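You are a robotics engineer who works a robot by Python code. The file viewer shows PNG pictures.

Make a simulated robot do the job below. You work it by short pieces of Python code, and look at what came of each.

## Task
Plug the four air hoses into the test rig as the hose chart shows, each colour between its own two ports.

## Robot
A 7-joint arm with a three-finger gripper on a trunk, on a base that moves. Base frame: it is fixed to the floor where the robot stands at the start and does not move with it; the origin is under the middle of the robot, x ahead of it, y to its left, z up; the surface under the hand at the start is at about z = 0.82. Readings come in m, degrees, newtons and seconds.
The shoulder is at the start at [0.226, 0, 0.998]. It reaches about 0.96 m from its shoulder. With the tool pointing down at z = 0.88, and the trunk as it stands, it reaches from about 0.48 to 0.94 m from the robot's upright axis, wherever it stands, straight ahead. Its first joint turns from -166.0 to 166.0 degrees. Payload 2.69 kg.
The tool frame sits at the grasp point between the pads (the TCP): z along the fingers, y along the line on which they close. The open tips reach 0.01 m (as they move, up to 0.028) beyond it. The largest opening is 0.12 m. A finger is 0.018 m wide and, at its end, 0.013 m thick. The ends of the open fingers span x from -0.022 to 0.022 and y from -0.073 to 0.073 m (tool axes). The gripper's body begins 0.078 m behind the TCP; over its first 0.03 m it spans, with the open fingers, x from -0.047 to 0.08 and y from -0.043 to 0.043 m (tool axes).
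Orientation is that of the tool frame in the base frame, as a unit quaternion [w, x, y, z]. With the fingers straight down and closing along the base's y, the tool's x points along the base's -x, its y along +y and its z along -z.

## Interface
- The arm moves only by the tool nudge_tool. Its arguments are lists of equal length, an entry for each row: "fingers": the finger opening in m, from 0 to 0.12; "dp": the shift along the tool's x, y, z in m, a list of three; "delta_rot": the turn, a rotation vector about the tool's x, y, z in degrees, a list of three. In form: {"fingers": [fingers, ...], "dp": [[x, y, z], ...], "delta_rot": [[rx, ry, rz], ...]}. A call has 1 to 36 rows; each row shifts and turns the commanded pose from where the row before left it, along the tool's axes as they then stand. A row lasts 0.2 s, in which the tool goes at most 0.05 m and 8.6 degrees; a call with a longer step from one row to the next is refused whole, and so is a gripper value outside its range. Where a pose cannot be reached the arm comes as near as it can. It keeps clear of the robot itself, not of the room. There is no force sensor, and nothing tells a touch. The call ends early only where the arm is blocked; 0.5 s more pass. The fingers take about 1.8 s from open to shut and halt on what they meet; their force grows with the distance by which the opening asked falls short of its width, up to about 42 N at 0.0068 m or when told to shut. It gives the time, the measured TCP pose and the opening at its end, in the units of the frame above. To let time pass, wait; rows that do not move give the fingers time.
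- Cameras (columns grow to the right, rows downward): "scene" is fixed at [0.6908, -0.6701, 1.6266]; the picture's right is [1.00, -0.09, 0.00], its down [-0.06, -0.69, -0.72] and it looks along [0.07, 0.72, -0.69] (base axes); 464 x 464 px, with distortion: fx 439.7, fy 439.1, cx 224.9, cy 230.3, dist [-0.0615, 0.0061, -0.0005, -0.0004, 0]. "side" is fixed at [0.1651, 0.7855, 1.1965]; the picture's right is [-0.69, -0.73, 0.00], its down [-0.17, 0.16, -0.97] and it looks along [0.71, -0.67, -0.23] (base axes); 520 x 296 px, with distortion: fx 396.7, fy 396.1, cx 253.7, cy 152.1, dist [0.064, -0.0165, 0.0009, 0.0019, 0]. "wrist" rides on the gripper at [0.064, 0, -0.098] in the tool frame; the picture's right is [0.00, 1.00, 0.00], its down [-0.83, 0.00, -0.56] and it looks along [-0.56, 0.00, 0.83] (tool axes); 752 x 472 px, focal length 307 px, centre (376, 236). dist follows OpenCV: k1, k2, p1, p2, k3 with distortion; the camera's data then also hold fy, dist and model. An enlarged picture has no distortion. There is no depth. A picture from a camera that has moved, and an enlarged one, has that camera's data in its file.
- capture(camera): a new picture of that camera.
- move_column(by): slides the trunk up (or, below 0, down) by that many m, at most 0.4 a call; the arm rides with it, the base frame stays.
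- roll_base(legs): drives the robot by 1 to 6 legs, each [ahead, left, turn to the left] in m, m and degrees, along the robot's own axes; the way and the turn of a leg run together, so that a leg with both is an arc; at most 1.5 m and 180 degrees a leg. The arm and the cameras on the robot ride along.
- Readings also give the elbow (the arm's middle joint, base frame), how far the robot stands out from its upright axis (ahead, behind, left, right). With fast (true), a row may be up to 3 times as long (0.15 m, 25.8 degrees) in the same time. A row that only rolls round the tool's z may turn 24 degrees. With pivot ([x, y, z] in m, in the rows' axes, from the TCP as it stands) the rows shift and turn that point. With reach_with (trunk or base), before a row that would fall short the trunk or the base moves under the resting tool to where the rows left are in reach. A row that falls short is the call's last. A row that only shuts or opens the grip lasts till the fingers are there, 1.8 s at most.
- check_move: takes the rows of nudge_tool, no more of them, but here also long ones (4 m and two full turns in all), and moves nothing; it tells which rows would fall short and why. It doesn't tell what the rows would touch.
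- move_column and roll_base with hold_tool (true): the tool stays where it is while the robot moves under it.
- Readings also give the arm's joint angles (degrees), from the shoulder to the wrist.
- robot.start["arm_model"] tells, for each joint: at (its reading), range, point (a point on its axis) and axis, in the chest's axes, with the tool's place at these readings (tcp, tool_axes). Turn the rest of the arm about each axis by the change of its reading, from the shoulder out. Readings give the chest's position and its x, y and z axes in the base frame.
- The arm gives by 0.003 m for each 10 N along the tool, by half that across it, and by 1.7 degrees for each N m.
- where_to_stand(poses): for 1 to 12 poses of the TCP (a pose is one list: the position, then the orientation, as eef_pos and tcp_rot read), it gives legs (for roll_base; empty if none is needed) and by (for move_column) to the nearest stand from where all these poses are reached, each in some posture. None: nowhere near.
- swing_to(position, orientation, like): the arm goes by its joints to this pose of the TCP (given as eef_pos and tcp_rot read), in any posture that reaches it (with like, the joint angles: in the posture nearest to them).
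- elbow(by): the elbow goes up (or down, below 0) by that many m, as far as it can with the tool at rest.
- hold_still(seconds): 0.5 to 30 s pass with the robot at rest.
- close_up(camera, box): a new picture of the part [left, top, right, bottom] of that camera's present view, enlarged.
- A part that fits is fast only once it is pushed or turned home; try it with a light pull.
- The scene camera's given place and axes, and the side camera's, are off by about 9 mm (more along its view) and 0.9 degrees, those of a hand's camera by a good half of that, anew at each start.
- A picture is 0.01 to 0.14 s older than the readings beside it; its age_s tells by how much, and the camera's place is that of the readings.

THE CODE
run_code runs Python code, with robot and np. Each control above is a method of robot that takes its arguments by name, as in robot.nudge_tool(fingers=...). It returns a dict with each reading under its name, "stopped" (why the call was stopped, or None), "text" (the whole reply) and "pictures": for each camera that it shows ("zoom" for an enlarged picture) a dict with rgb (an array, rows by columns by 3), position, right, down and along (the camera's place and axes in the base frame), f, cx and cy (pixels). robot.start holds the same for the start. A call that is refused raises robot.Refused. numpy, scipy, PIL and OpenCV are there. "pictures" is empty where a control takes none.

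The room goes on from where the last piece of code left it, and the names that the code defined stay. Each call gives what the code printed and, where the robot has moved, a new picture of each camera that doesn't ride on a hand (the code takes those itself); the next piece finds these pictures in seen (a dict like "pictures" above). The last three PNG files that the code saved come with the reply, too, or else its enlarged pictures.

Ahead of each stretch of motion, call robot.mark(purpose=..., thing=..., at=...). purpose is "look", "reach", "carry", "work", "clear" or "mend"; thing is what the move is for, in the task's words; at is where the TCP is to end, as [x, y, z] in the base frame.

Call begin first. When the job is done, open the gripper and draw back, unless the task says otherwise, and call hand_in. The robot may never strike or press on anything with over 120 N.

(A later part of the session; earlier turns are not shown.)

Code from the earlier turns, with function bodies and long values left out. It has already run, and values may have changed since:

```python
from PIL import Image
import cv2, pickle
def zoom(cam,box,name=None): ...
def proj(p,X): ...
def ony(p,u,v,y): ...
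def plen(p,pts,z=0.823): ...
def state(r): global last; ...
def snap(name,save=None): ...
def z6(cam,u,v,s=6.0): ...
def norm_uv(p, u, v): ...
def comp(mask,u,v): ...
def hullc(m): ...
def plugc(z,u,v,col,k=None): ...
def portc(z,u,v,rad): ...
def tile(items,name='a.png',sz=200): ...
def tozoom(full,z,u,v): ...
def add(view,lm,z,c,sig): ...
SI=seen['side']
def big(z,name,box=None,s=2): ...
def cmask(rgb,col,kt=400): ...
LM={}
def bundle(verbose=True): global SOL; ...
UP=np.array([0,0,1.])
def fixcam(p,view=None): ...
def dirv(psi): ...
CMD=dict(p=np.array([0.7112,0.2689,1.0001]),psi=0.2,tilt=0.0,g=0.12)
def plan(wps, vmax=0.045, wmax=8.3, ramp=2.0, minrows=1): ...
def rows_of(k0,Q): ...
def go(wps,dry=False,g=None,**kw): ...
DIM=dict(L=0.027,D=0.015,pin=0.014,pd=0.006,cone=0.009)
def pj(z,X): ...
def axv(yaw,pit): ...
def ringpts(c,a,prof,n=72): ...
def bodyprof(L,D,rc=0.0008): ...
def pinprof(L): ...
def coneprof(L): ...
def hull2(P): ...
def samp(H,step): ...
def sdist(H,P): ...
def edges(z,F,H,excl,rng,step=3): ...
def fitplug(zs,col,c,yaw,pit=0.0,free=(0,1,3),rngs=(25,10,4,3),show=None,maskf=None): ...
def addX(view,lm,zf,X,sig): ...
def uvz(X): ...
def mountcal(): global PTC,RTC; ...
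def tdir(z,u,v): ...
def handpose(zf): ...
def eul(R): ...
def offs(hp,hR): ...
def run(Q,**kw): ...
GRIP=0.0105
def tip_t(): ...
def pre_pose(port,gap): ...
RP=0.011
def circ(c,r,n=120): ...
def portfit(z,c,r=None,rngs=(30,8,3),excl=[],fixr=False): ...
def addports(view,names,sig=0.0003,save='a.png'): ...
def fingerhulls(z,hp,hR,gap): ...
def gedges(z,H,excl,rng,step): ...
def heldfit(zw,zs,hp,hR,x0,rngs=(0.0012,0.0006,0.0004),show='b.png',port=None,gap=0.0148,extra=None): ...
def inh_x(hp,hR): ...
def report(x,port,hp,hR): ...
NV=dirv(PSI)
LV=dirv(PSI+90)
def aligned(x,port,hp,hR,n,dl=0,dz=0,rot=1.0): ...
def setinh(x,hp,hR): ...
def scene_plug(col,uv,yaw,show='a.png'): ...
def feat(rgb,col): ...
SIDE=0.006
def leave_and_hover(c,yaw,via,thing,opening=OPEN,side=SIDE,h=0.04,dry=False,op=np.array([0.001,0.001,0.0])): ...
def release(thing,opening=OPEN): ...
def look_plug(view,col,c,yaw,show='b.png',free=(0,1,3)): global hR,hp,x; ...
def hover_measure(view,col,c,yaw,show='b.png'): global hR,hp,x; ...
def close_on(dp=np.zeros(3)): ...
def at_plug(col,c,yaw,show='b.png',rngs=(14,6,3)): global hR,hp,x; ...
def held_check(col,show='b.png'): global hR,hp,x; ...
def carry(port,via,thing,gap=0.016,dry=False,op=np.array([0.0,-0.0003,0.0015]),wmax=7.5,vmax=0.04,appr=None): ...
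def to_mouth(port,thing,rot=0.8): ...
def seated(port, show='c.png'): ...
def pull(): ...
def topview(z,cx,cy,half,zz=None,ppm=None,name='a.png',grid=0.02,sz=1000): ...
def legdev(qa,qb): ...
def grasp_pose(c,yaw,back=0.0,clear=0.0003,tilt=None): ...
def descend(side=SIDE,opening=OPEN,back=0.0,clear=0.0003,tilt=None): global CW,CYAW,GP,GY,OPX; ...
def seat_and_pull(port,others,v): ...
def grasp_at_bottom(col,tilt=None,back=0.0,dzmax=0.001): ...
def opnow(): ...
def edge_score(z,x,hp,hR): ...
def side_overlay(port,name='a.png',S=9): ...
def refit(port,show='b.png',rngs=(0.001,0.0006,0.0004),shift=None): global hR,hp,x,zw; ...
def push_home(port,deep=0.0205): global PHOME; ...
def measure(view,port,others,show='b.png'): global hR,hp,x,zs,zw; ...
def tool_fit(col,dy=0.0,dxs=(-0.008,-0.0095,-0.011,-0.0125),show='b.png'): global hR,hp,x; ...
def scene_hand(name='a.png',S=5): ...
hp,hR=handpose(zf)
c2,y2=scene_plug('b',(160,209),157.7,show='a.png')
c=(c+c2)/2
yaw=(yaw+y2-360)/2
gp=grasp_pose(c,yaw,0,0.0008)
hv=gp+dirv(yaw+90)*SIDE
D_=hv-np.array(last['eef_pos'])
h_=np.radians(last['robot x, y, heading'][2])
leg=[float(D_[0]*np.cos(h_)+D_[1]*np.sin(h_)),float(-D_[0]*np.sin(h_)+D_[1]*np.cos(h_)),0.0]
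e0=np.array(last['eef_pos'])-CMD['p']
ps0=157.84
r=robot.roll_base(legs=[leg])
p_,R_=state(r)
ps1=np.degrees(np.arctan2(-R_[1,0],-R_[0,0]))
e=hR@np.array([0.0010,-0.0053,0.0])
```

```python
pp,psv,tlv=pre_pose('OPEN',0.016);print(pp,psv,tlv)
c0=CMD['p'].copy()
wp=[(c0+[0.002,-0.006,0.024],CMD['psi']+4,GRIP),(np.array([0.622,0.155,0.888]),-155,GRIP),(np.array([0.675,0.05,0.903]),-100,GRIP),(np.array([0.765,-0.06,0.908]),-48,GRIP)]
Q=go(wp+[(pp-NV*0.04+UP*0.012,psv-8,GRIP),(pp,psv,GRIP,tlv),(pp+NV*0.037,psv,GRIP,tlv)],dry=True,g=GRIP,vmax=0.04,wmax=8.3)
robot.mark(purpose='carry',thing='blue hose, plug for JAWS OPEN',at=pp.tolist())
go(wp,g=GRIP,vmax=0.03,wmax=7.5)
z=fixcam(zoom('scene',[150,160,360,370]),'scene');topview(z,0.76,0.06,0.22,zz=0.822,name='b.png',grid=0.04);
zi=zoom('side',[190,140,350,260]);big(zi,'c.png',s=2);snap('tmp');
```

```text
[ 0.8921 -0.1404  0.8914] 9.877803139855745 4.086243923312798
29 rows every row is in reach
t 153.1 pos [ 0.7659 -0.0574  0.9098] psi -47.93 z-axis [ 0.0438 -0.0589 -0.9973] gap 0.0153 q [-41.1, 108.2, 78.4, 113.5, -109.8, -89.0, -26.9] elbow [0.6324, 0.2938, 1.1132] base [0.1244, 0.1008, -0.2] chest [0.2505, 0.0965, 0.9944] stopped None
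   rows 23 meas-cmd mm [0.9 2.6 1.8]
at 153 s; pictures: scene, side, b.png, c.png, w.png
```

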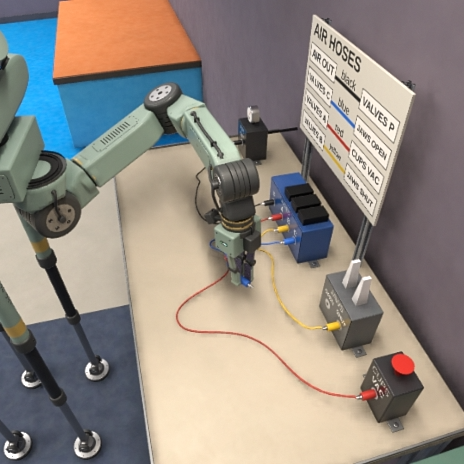

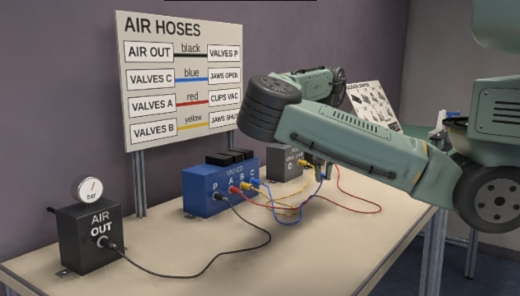

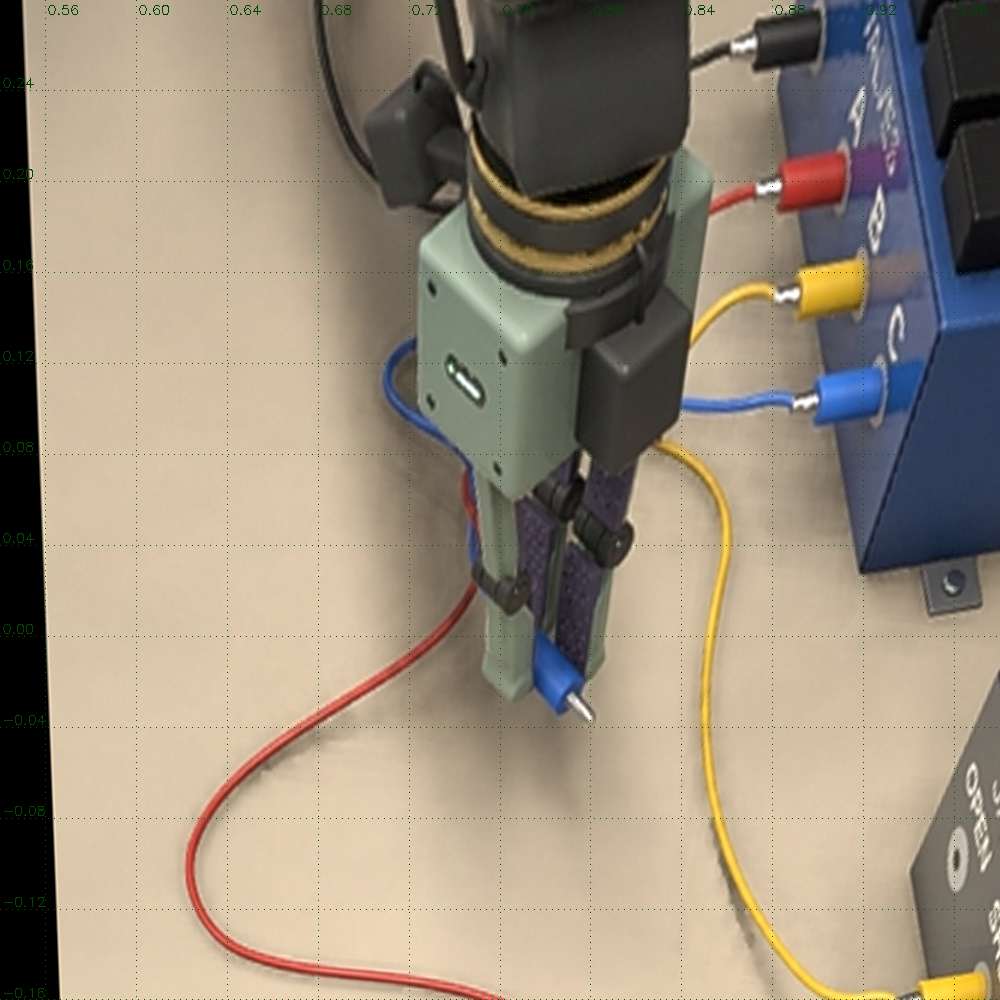

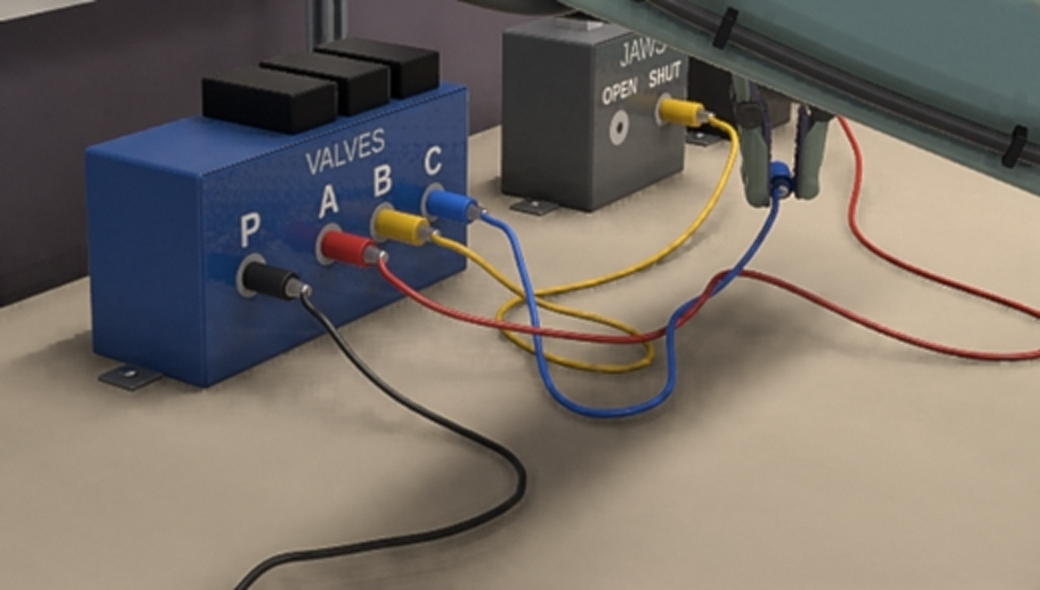

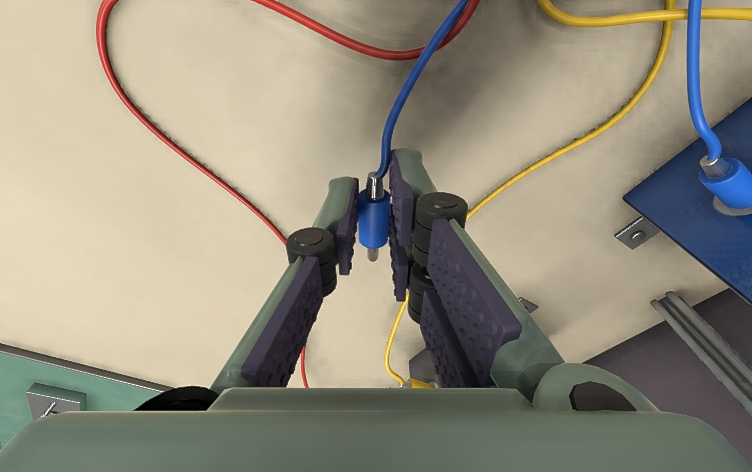

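```python
op=np.array([-0.0008,-0.0012,-0.0006])
go([(pp+op-NV*0.04+UP*0.010+LV*0.018,psv-12,GRIP),(pp+op,psv,GRIP,tlv)],g=GRIP,vmax=0.026,wmax=7.5)
d=measure('W39','OPEN',['VAC'][:0]);side_overlay('OPEN','a.png')
```

```text
t 155.5 pos [ 0.8949 -0.1389  0.8926] psi 10.00 z-axis [ 0.0716  0.0063 -0.9974] gap 0.0153 q [-17.7, 108.7, 91.8, 81.2, -104.9, -89.7, -73.5] elbow [0.689, 0.1642, 1.106] base [0.1244, 0.1008, -0.2] chest [0.2518, 0.0975, 0.9948] stopped None
   rows 10 meas-cmd mm [3.5683 2.7442 1.8105]
   OPEN d mm [ 0.54 -0.56] r 10.995 inl 0.95
hand [ 0.8954 -0.1397  0.8918] [ 9.89  4.11 -0.25]
depth shift 1.00 mm (body 0.75, pin 1.00)
tip-port mm: n -11.77 l -0.57 z -0.58 yaw err -1.22 pitch -0.57 in hand [-0.0097 -0.0001  0.0241] [-0.9963 -0.0249  0.0817]
tip-port mm: n -11.92 l -0.60 z -0.57 yaw err -1.30 pitch -0.98 in hand [-0.0096 -0.0001  0.0239] [-0.9957 -0.0264  0.0888]
port in side [-0.12 -0.02] 0.011 1.0
{'n': [-15.3, -2.9], 'l': [-8.8, 3.8], 'z': [0.6, -16.9]}
at 155 s; pictures: scene, side, w.png, b.png, a.png
```

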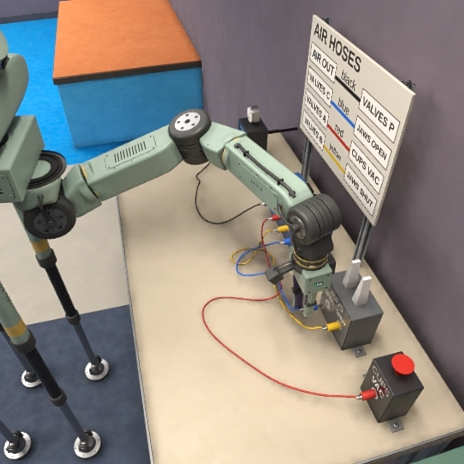

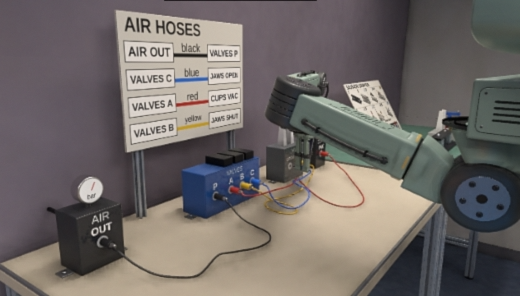

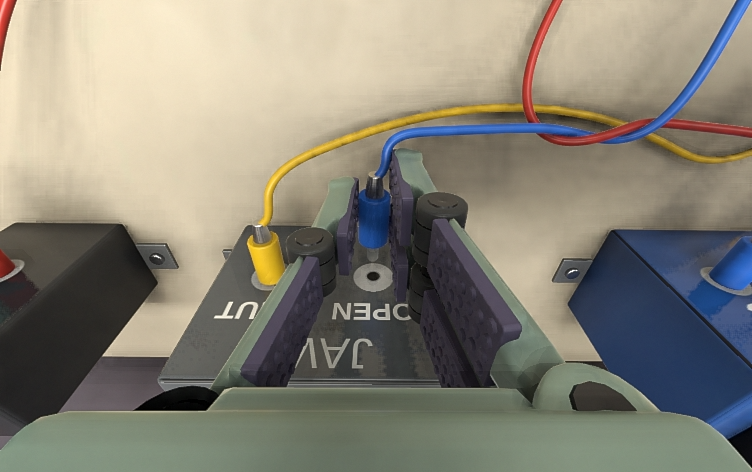

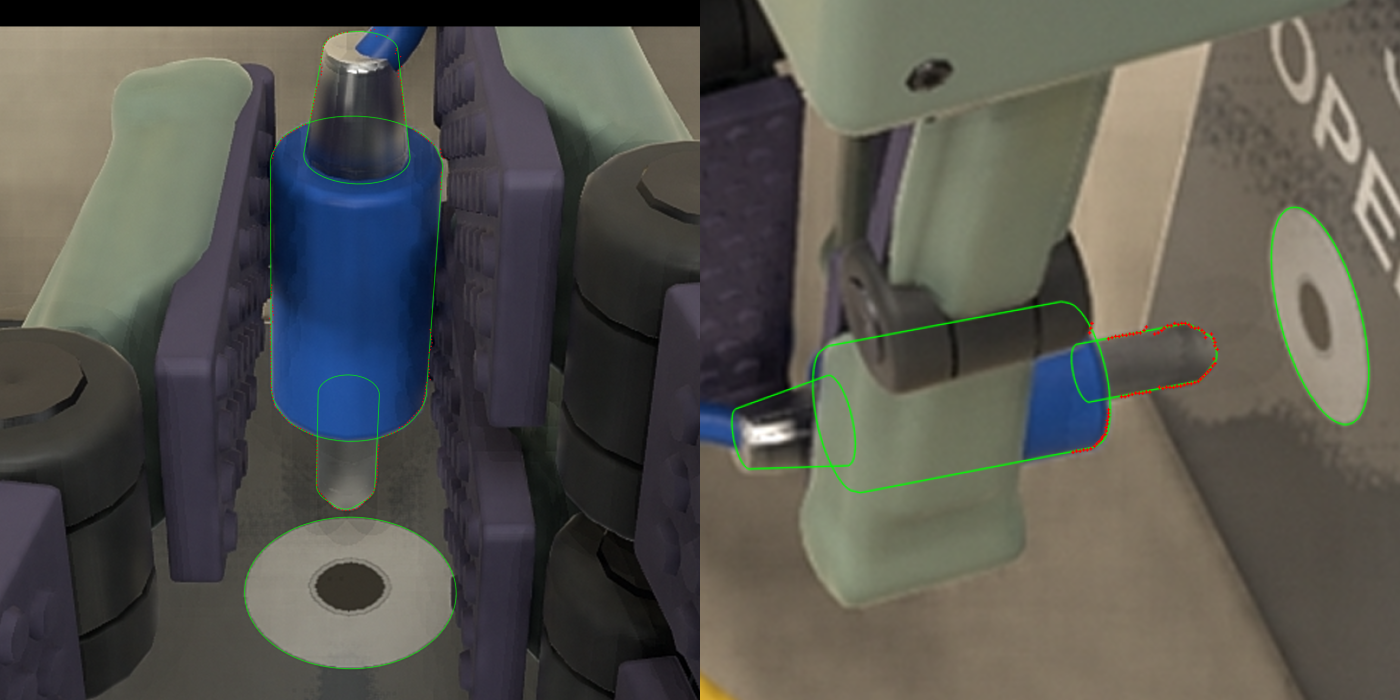

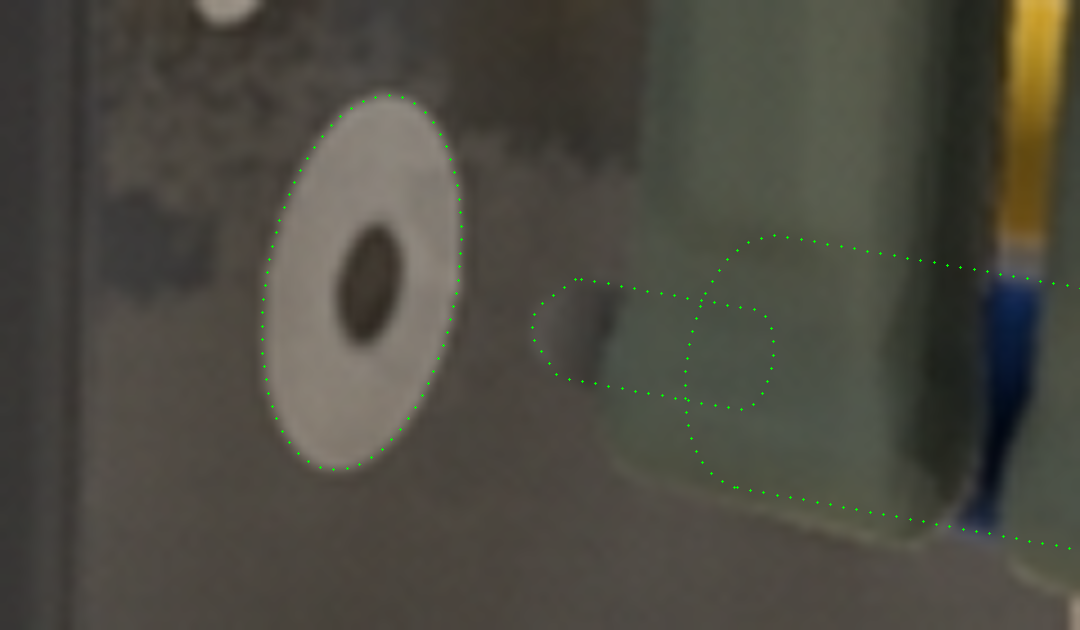

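```python
to_mouth('OPEN','blue hose, plug in JAWS OPEN',rot=0.7)
d=measure('W40','OPEN',[]);side_overlay('OPEN','a.png')
```

```text
t 156.4 pos [ 0.9026 -0.1384  0.8924] psi 10.68 z-axis [ 0.081   0.0136 -0.9966] gap 0.0153 q [-17.0, 108.7, 92.2, 79.8, -104.2, -90.0, -73.4] elbow [0.6879, 0.1602, 1.107] base [0.1244, 0.1008, -0.2] chest [0.2517, 0.0974, 0.9948] stopped None
   rows 3 meas-cmd mm [2.2639 1.7243 1.4972]
   OPEN d mm [-0.95  1.69] r 10.879 inl 0.97
hand [ 0.9024 -0.1386  0.8923] [10.65  4.79  0.24]
depth shift 1.25 mm (body 1.25, pin 1.25)
tip-port mm: n -4.40 l 0.19 z 0.07 yaw err -0.39 pitch -0.04 in hand [-0.0097 -0.0001  0.024 ] [-0.9962 -0.0247  0.0841]
tip-port mm: n -4.79 l 0.14 z -0.15 yaw err -0.50 pitch -1.67 in hand [-0.0094 -0.0001  0.0234] [-0.9933 -0.0267  0.1124]
port in side [-0.11 -0.03] 0.011 1.0
{'n': [-15.2, -2.9], 'l': [-8.9, 3.7], 'z': [0.5, -16.9]}
at 156 s; pictures: scene, side, w.png, b.png, a.png
```

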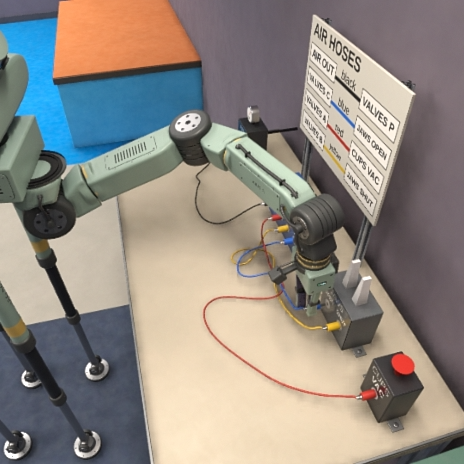

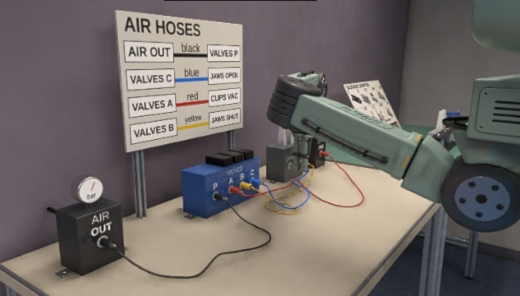

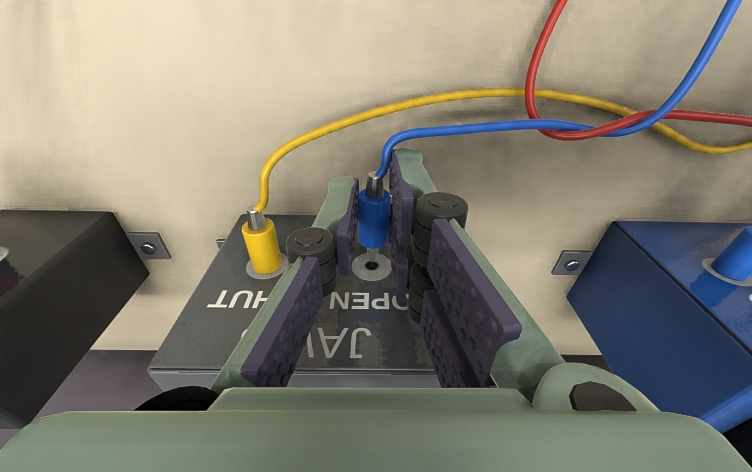

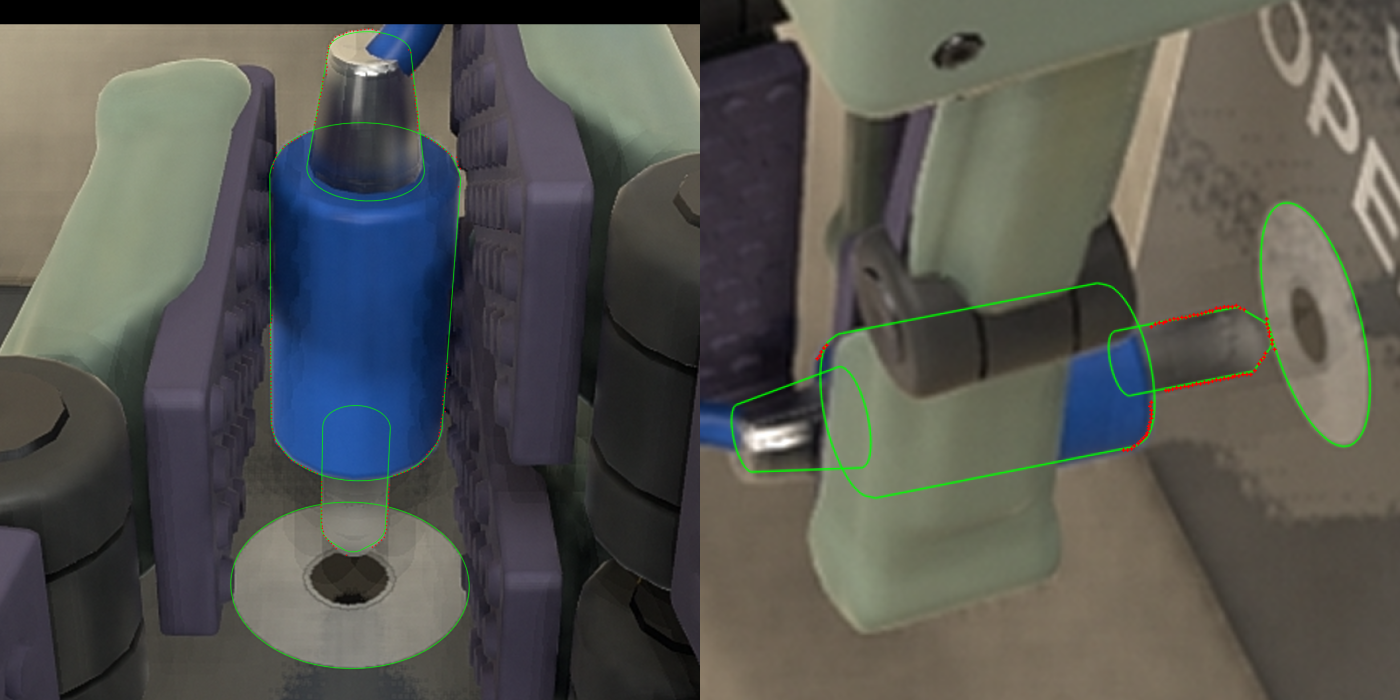

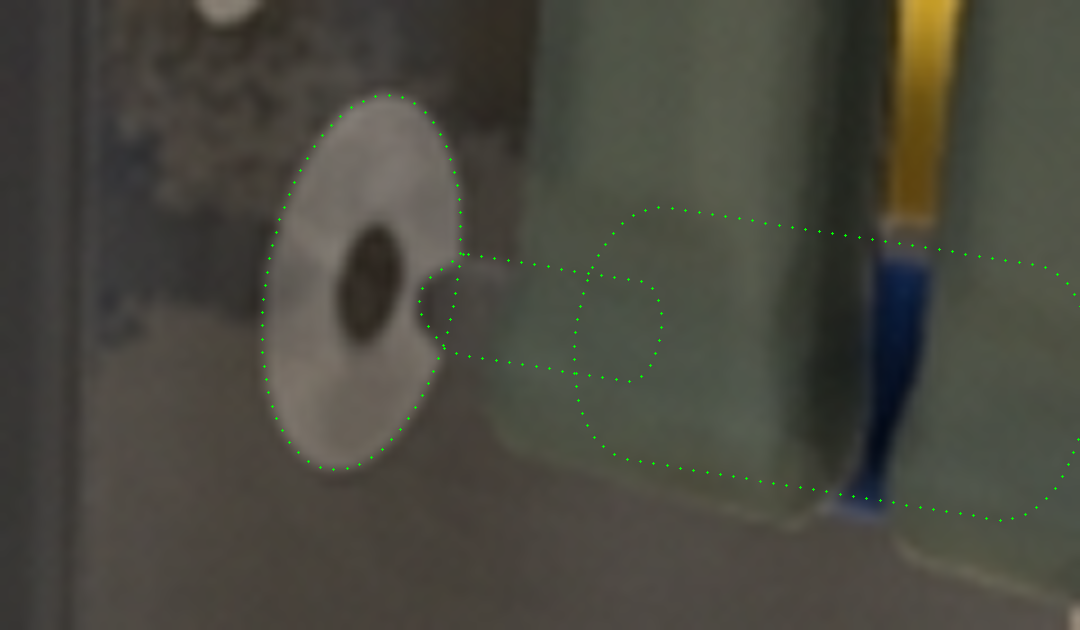

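```python
seat_and_pull('OPEN',[],'W41');side_overlay('OPEN','c.png')
```

```text
t 157.4 pos [ 0.9138 -0.1364  0.8922] psi 10.67 z-axis [ 0.0765  0.0192 -0.9969] gap 0.0153 q [-16.1, 108.1, 92.3, 77.0, -103.8, -90.6, -71.5] elbow [0.6915, 0.1568, 1.105] base [0.1243, 0.1008, -0.2] chest [0.2516, 0.0975, 0.9949] stopped None
   rows 3 meas-cmd mm [1.3272 1.8008 1.1436]
lag at 7.5 mm: 0.9
t 158.2 pos [ 0.9214 -0.1358  0.8923] psi 10.67 z-axis [ 0.0666  0.0183 -0.9976] gap 0.0153 q [-15.2, 107.5, 92.4, 74.1, -103.8, -91.4, -69.6] elbow [0.6911, 0.1523, 1.1018] base [0.1242, 0.1008, -0.2] chest [0.2513, 0.0972, 0.9941] stopped None
   rows 3 meas-cmd mm [-3.8887  0.2212  1.2436]
lag at end: 6.3
   OPEN d mm [-0.19  2.51] r 11.000 inl 0.85
hand [ 0.9216 -0.1357  0.8929] [10.48  3.76  0.27]
depth shift 1.00 mm (body 0.50, pin -0.25)
tip-port mm: n 14.26 l -0.21 z -0.33 yaw err -0.46 pitch -1.35 in hand [-0.0097 -0.0001  0.0241] [-0.9958 -0.0228  0.089 ]
tip-port mm: n 13.61 l -0.15 z -0.56 yaw err -0.31 pitch -3.83 in hand [-0.0091 -0.0001  0.0231] [-0.991  -0.0203  0.132 ]
t 158.8 pos [ 0.921  -0.1358  0.8918] psi 10.67 z-axis [ 0.0806  0.0176 -0.9966] gap 0.0153 q [-15.8, 107.6, 92.1, 75.7, -103.1, -90.7, -70.6] elbow [0.6902, 0.158, 1.1024] base [0.1247, 0.1008, -0.2] chest [0.2539, 0.0974, 0.9939] stopped None
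   rows 2 meas-cmd mm [4.2881 1.6798 0.7436]
   OPEN d mm [-0.16  0.04] r 11.000 inl 0.98
hand [ 0.9197 -0.136   0.8938] [10.57  4.82 -0.03]
depth shift 1.75 mm (body 2.50, pin 2.00)
tip-port mm: n 13.31 l -0.22 z 0.74 yaw err -0.27 pitch -0.07 in hand [-0.0097 -0.0001  0.0241] [-0.9962 -0.0206  0.0851]
tip-port mm: n 13.62 l -0.24 z 0.58 yaw err -0.29 pitch 0.59 in hand [-0.01   -0.0001  0.0246] [-0.9971 -0.0211  0.0737]
after pull n = 13.62
port in side [-0.22 -0.64] 0.0105 0.9047619047619048
{'n': [-14.9, -2.8], 'l': [-9.0, 3.7], 'z': [0.5, -16.7]}
at 159 s; pictures: scene, side, w.png, b.png, c.png
```

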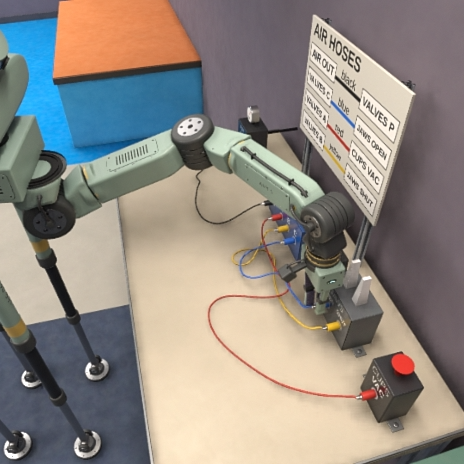

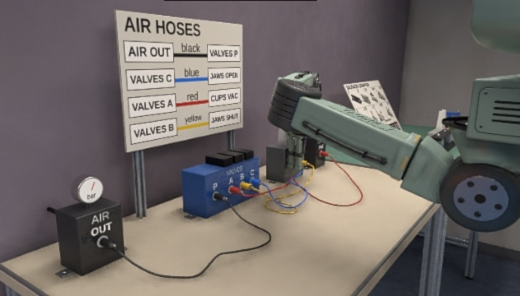

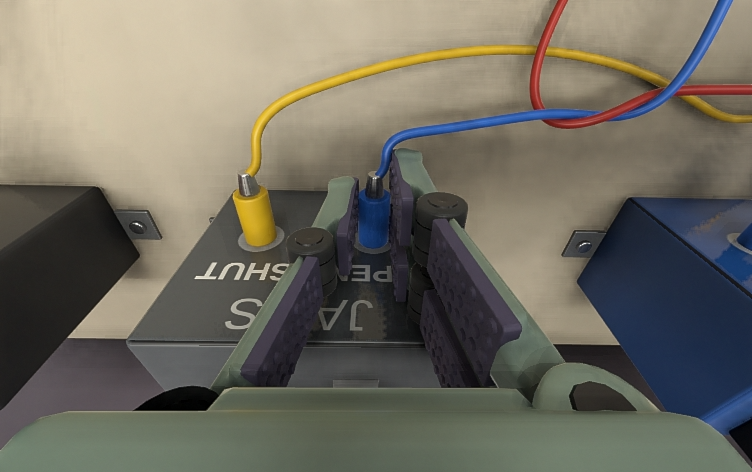

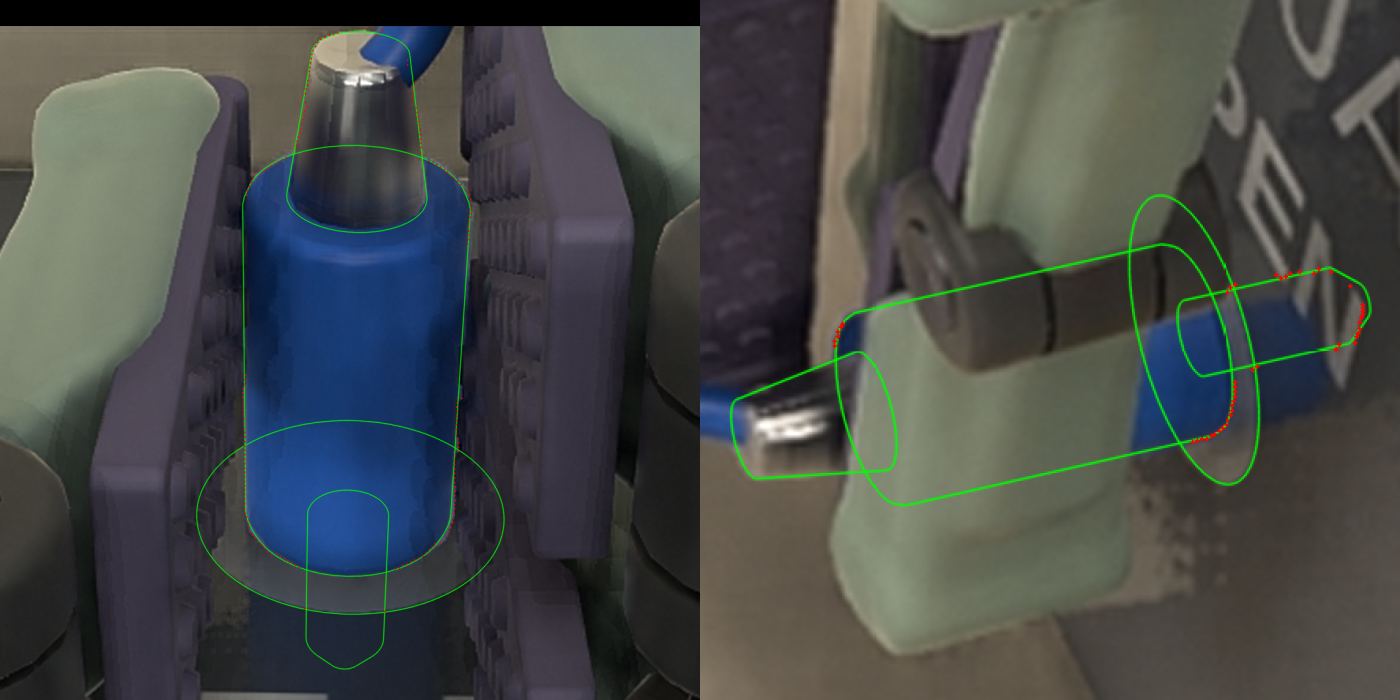

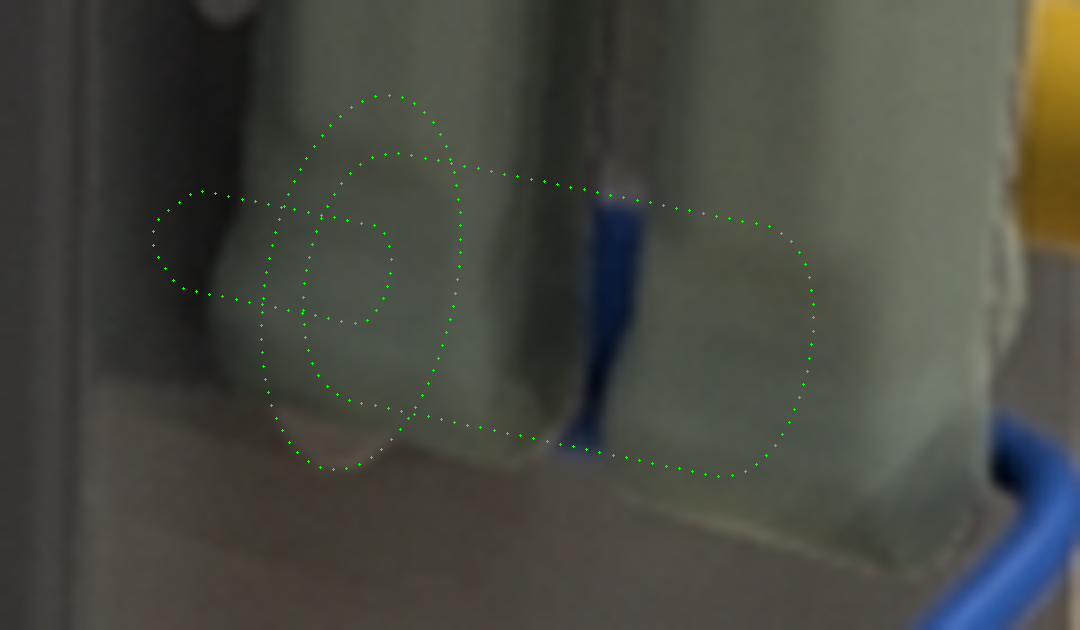

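```python
release('blue hose, plug in JAWS OPEN',opening=0.028)
c0=CMD['p'].copy();end=np.array([0.765,-0.14,0.995])
robot.mark(purpose='clear',thing='blue hose, plug in JAWS OPEN',at=end.tolist())
ps=CMD['psi']
wp=[(c0+UP*0.028-NV*0.002,ps,0.028),(c0+UP*0.065-NV*0.03,ps,0.05),(end,ps,0.09,0.0)]
go(wp)
tiles=[]
for p_ in ['AIR','P','A','B','C','OPEN','SHUT','VAC']:
    t=cv2.resize(seated(p_,show=None),(400,320),interpolation=cv2.INTER_AREA);cv2.putText(t,p_,(8,28),0,0.9,(255,255,255),2);tiles.append(t)
Image.fromarray(np.vstack([np.hstack(tiles[:4]),np.hstack(tiles[4:])])).save('a.png')
sc=robot.capture(camera='scene')['pictures']['scene'];big(sc,'b.png',s=2)
si=zoom('side',[40,60,420,290]);big(si,'c.png',s=2)
```

```text
t 160.0 pos [ 0.9184 -0.1341  0.8914] psi 10.91 z-axis [ 0.081   0.0137 -0.9966] gap 0.0275 q [-16.1, 107.6, 92.0, 76.1, -103.2, -90.7, -71.1] elbow [0.6895, 0.1574, 1.101] base [0.1243, 0.1008, -0.2] chest [0.2515, 0.0964, 0.9933] stopped None
   rows 1 meas-cmd mm [1.6881 3.3798 0.3436]
t 161.8 pos [ 0.7654 -0.1383  0.997 ] psi 11.02 z-axis [ 0.002   0.0002 -1.    ] gap 0.0896 q [-24.2, 113.6, 74.6, 96.7, -115.6, -101.2, -89.4] elbow [0.6623, 0.1985, 1.1492] base [0.1244, 0.1008, -0.2] chest [0.2513, 0.0969, 0.9955] stopped None
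   rows 7 meas-cmd mm [0.4 1.7 2. ]
at 162 s; pictures: scene, side, a.png, b.png, c.png
```

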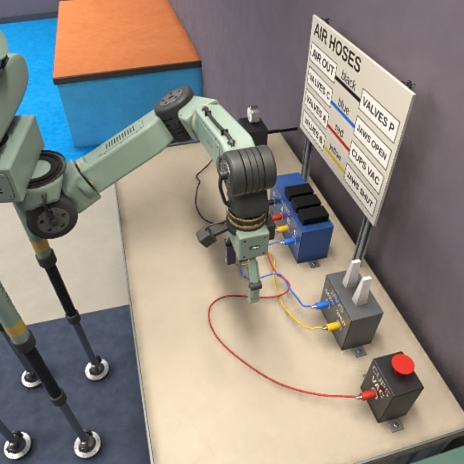

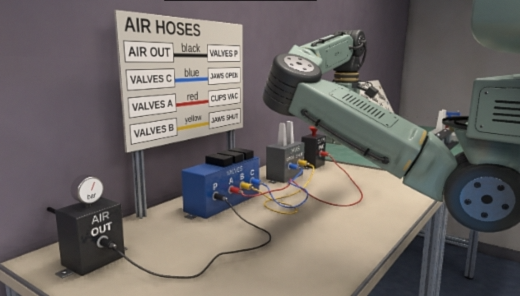

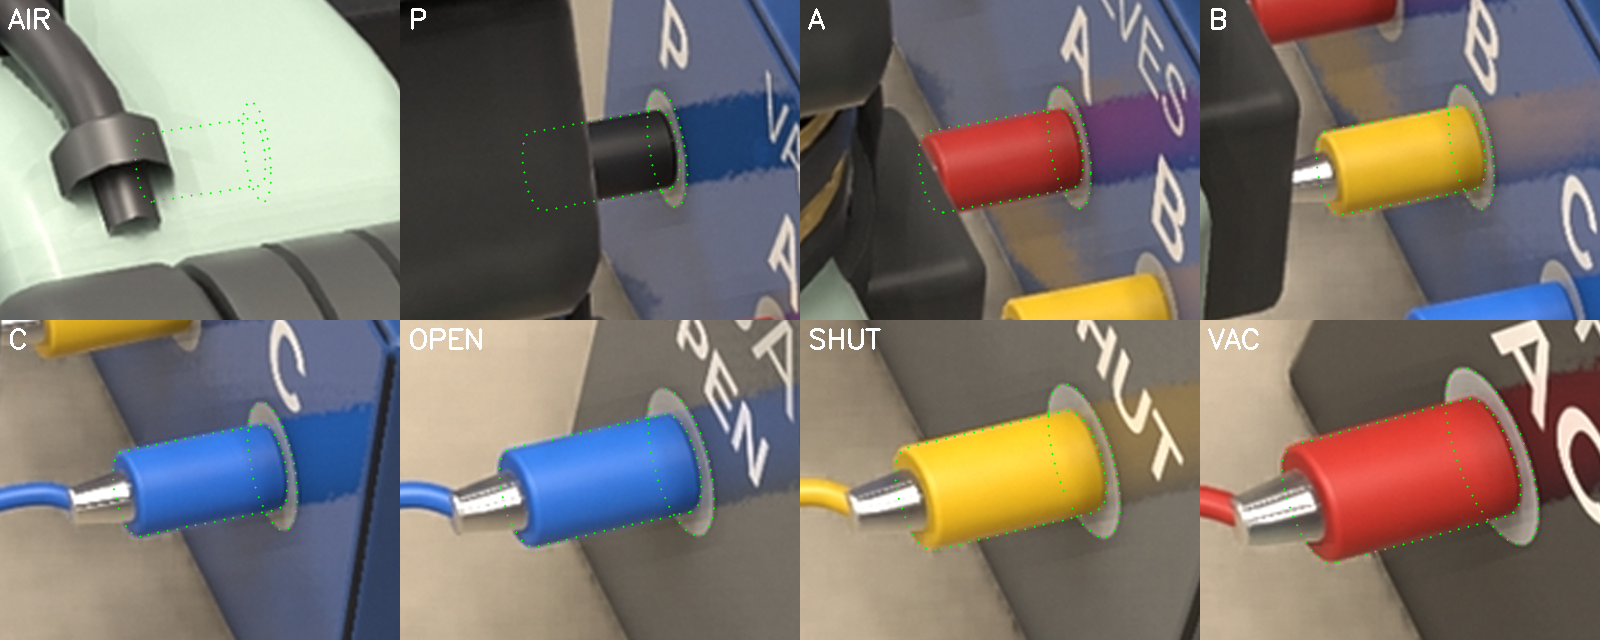

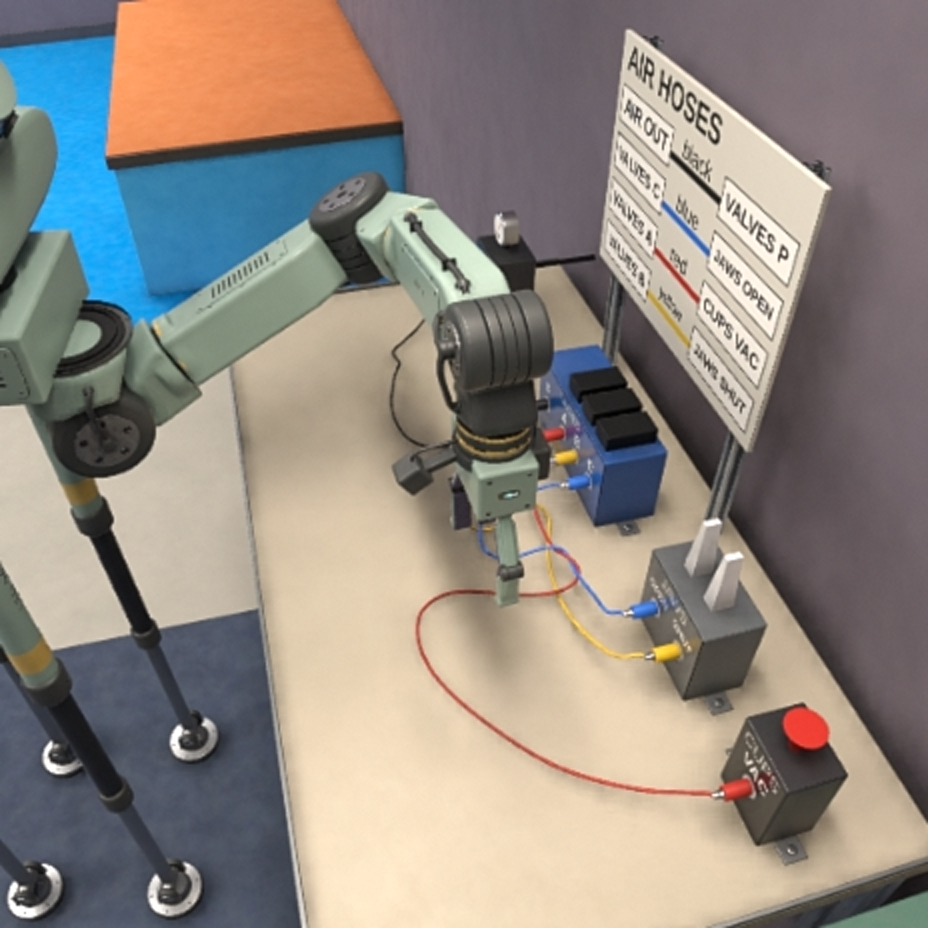

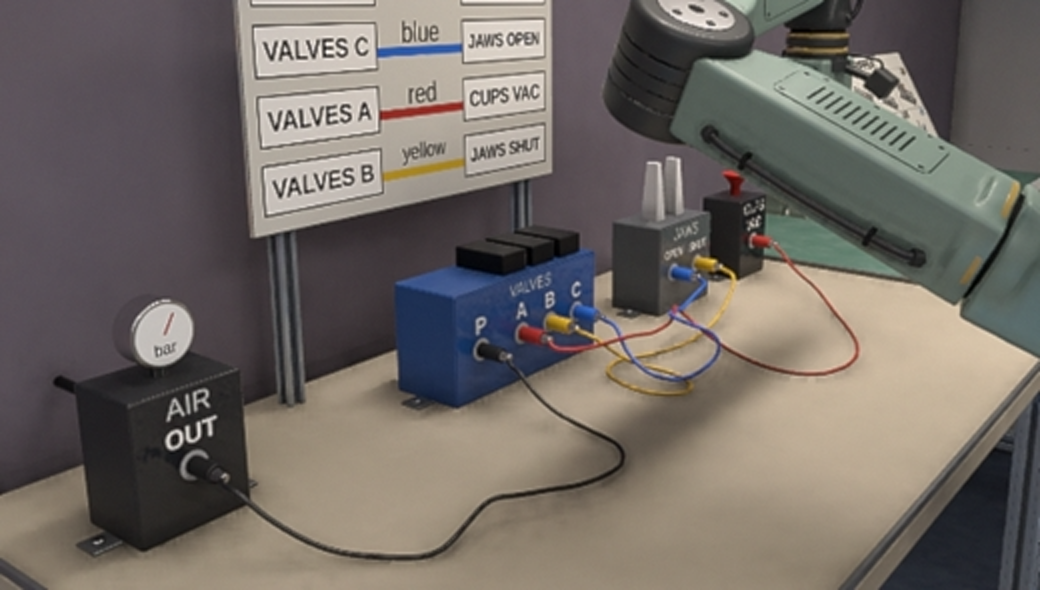

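```python
tiles=[]
for port in ['AIR','P','A']:
    z=fixcam(z6('side',*proj(fixcam(SI,'side'),LM[port]-NV*0.012)),'side');im=cv2.resize(z['rgb'],None,fx=3,fy=3,interpolation=cv2.INTER_CUBIC);cc=LM[port]-NV*(DIM['L']/2-0.0001)
    for H in[hull2(pj(z,ringpts(cc,NV,bodyprof(DIM['L'],DIM['D'])))),hull2(pj(z,circ(LM[port],RP)))]:
        for p in samp(H,4)[0]: cv2.circle(im,(int(p[0]*3),int(p[1]*3)),1,(0,255,0),-1)
    m=np.int32(pj(z,cc)[0]*3);t=im[m[1]-220:m[1]+220,m[0]-250:m[0]+250];tiles.append(np.uint8(255*(t/255.)**0.65))
Image.fromarray(np.hstack(tiles)).save('a.png');snap('tmp');
```

```text
at 162 s; pictures: a.png, w.png
```

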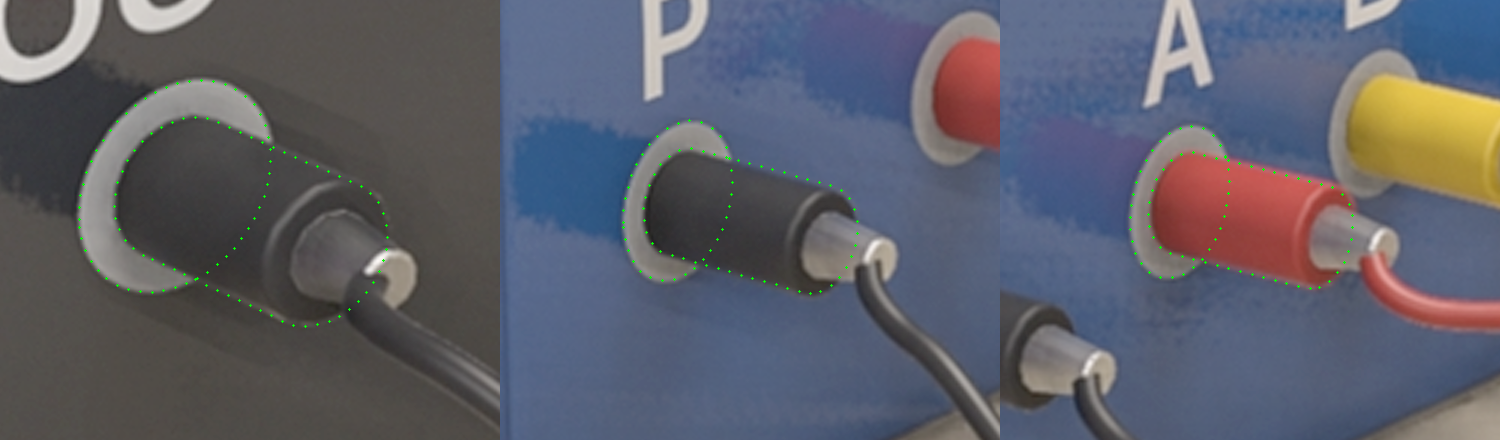

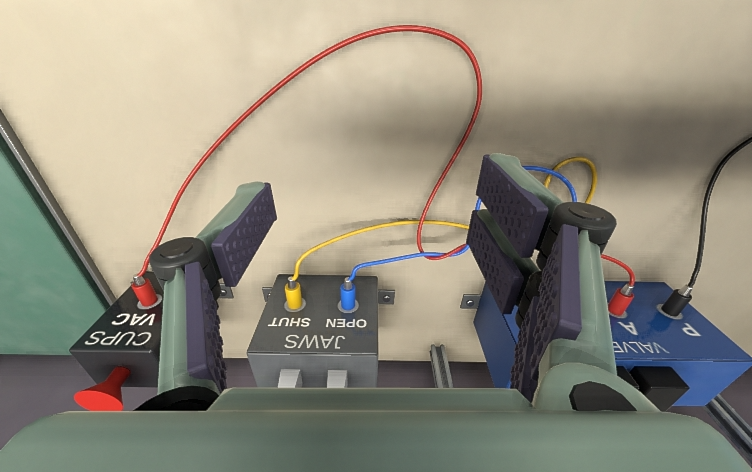

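Request:
hand_in()

```text
Handed in.
```

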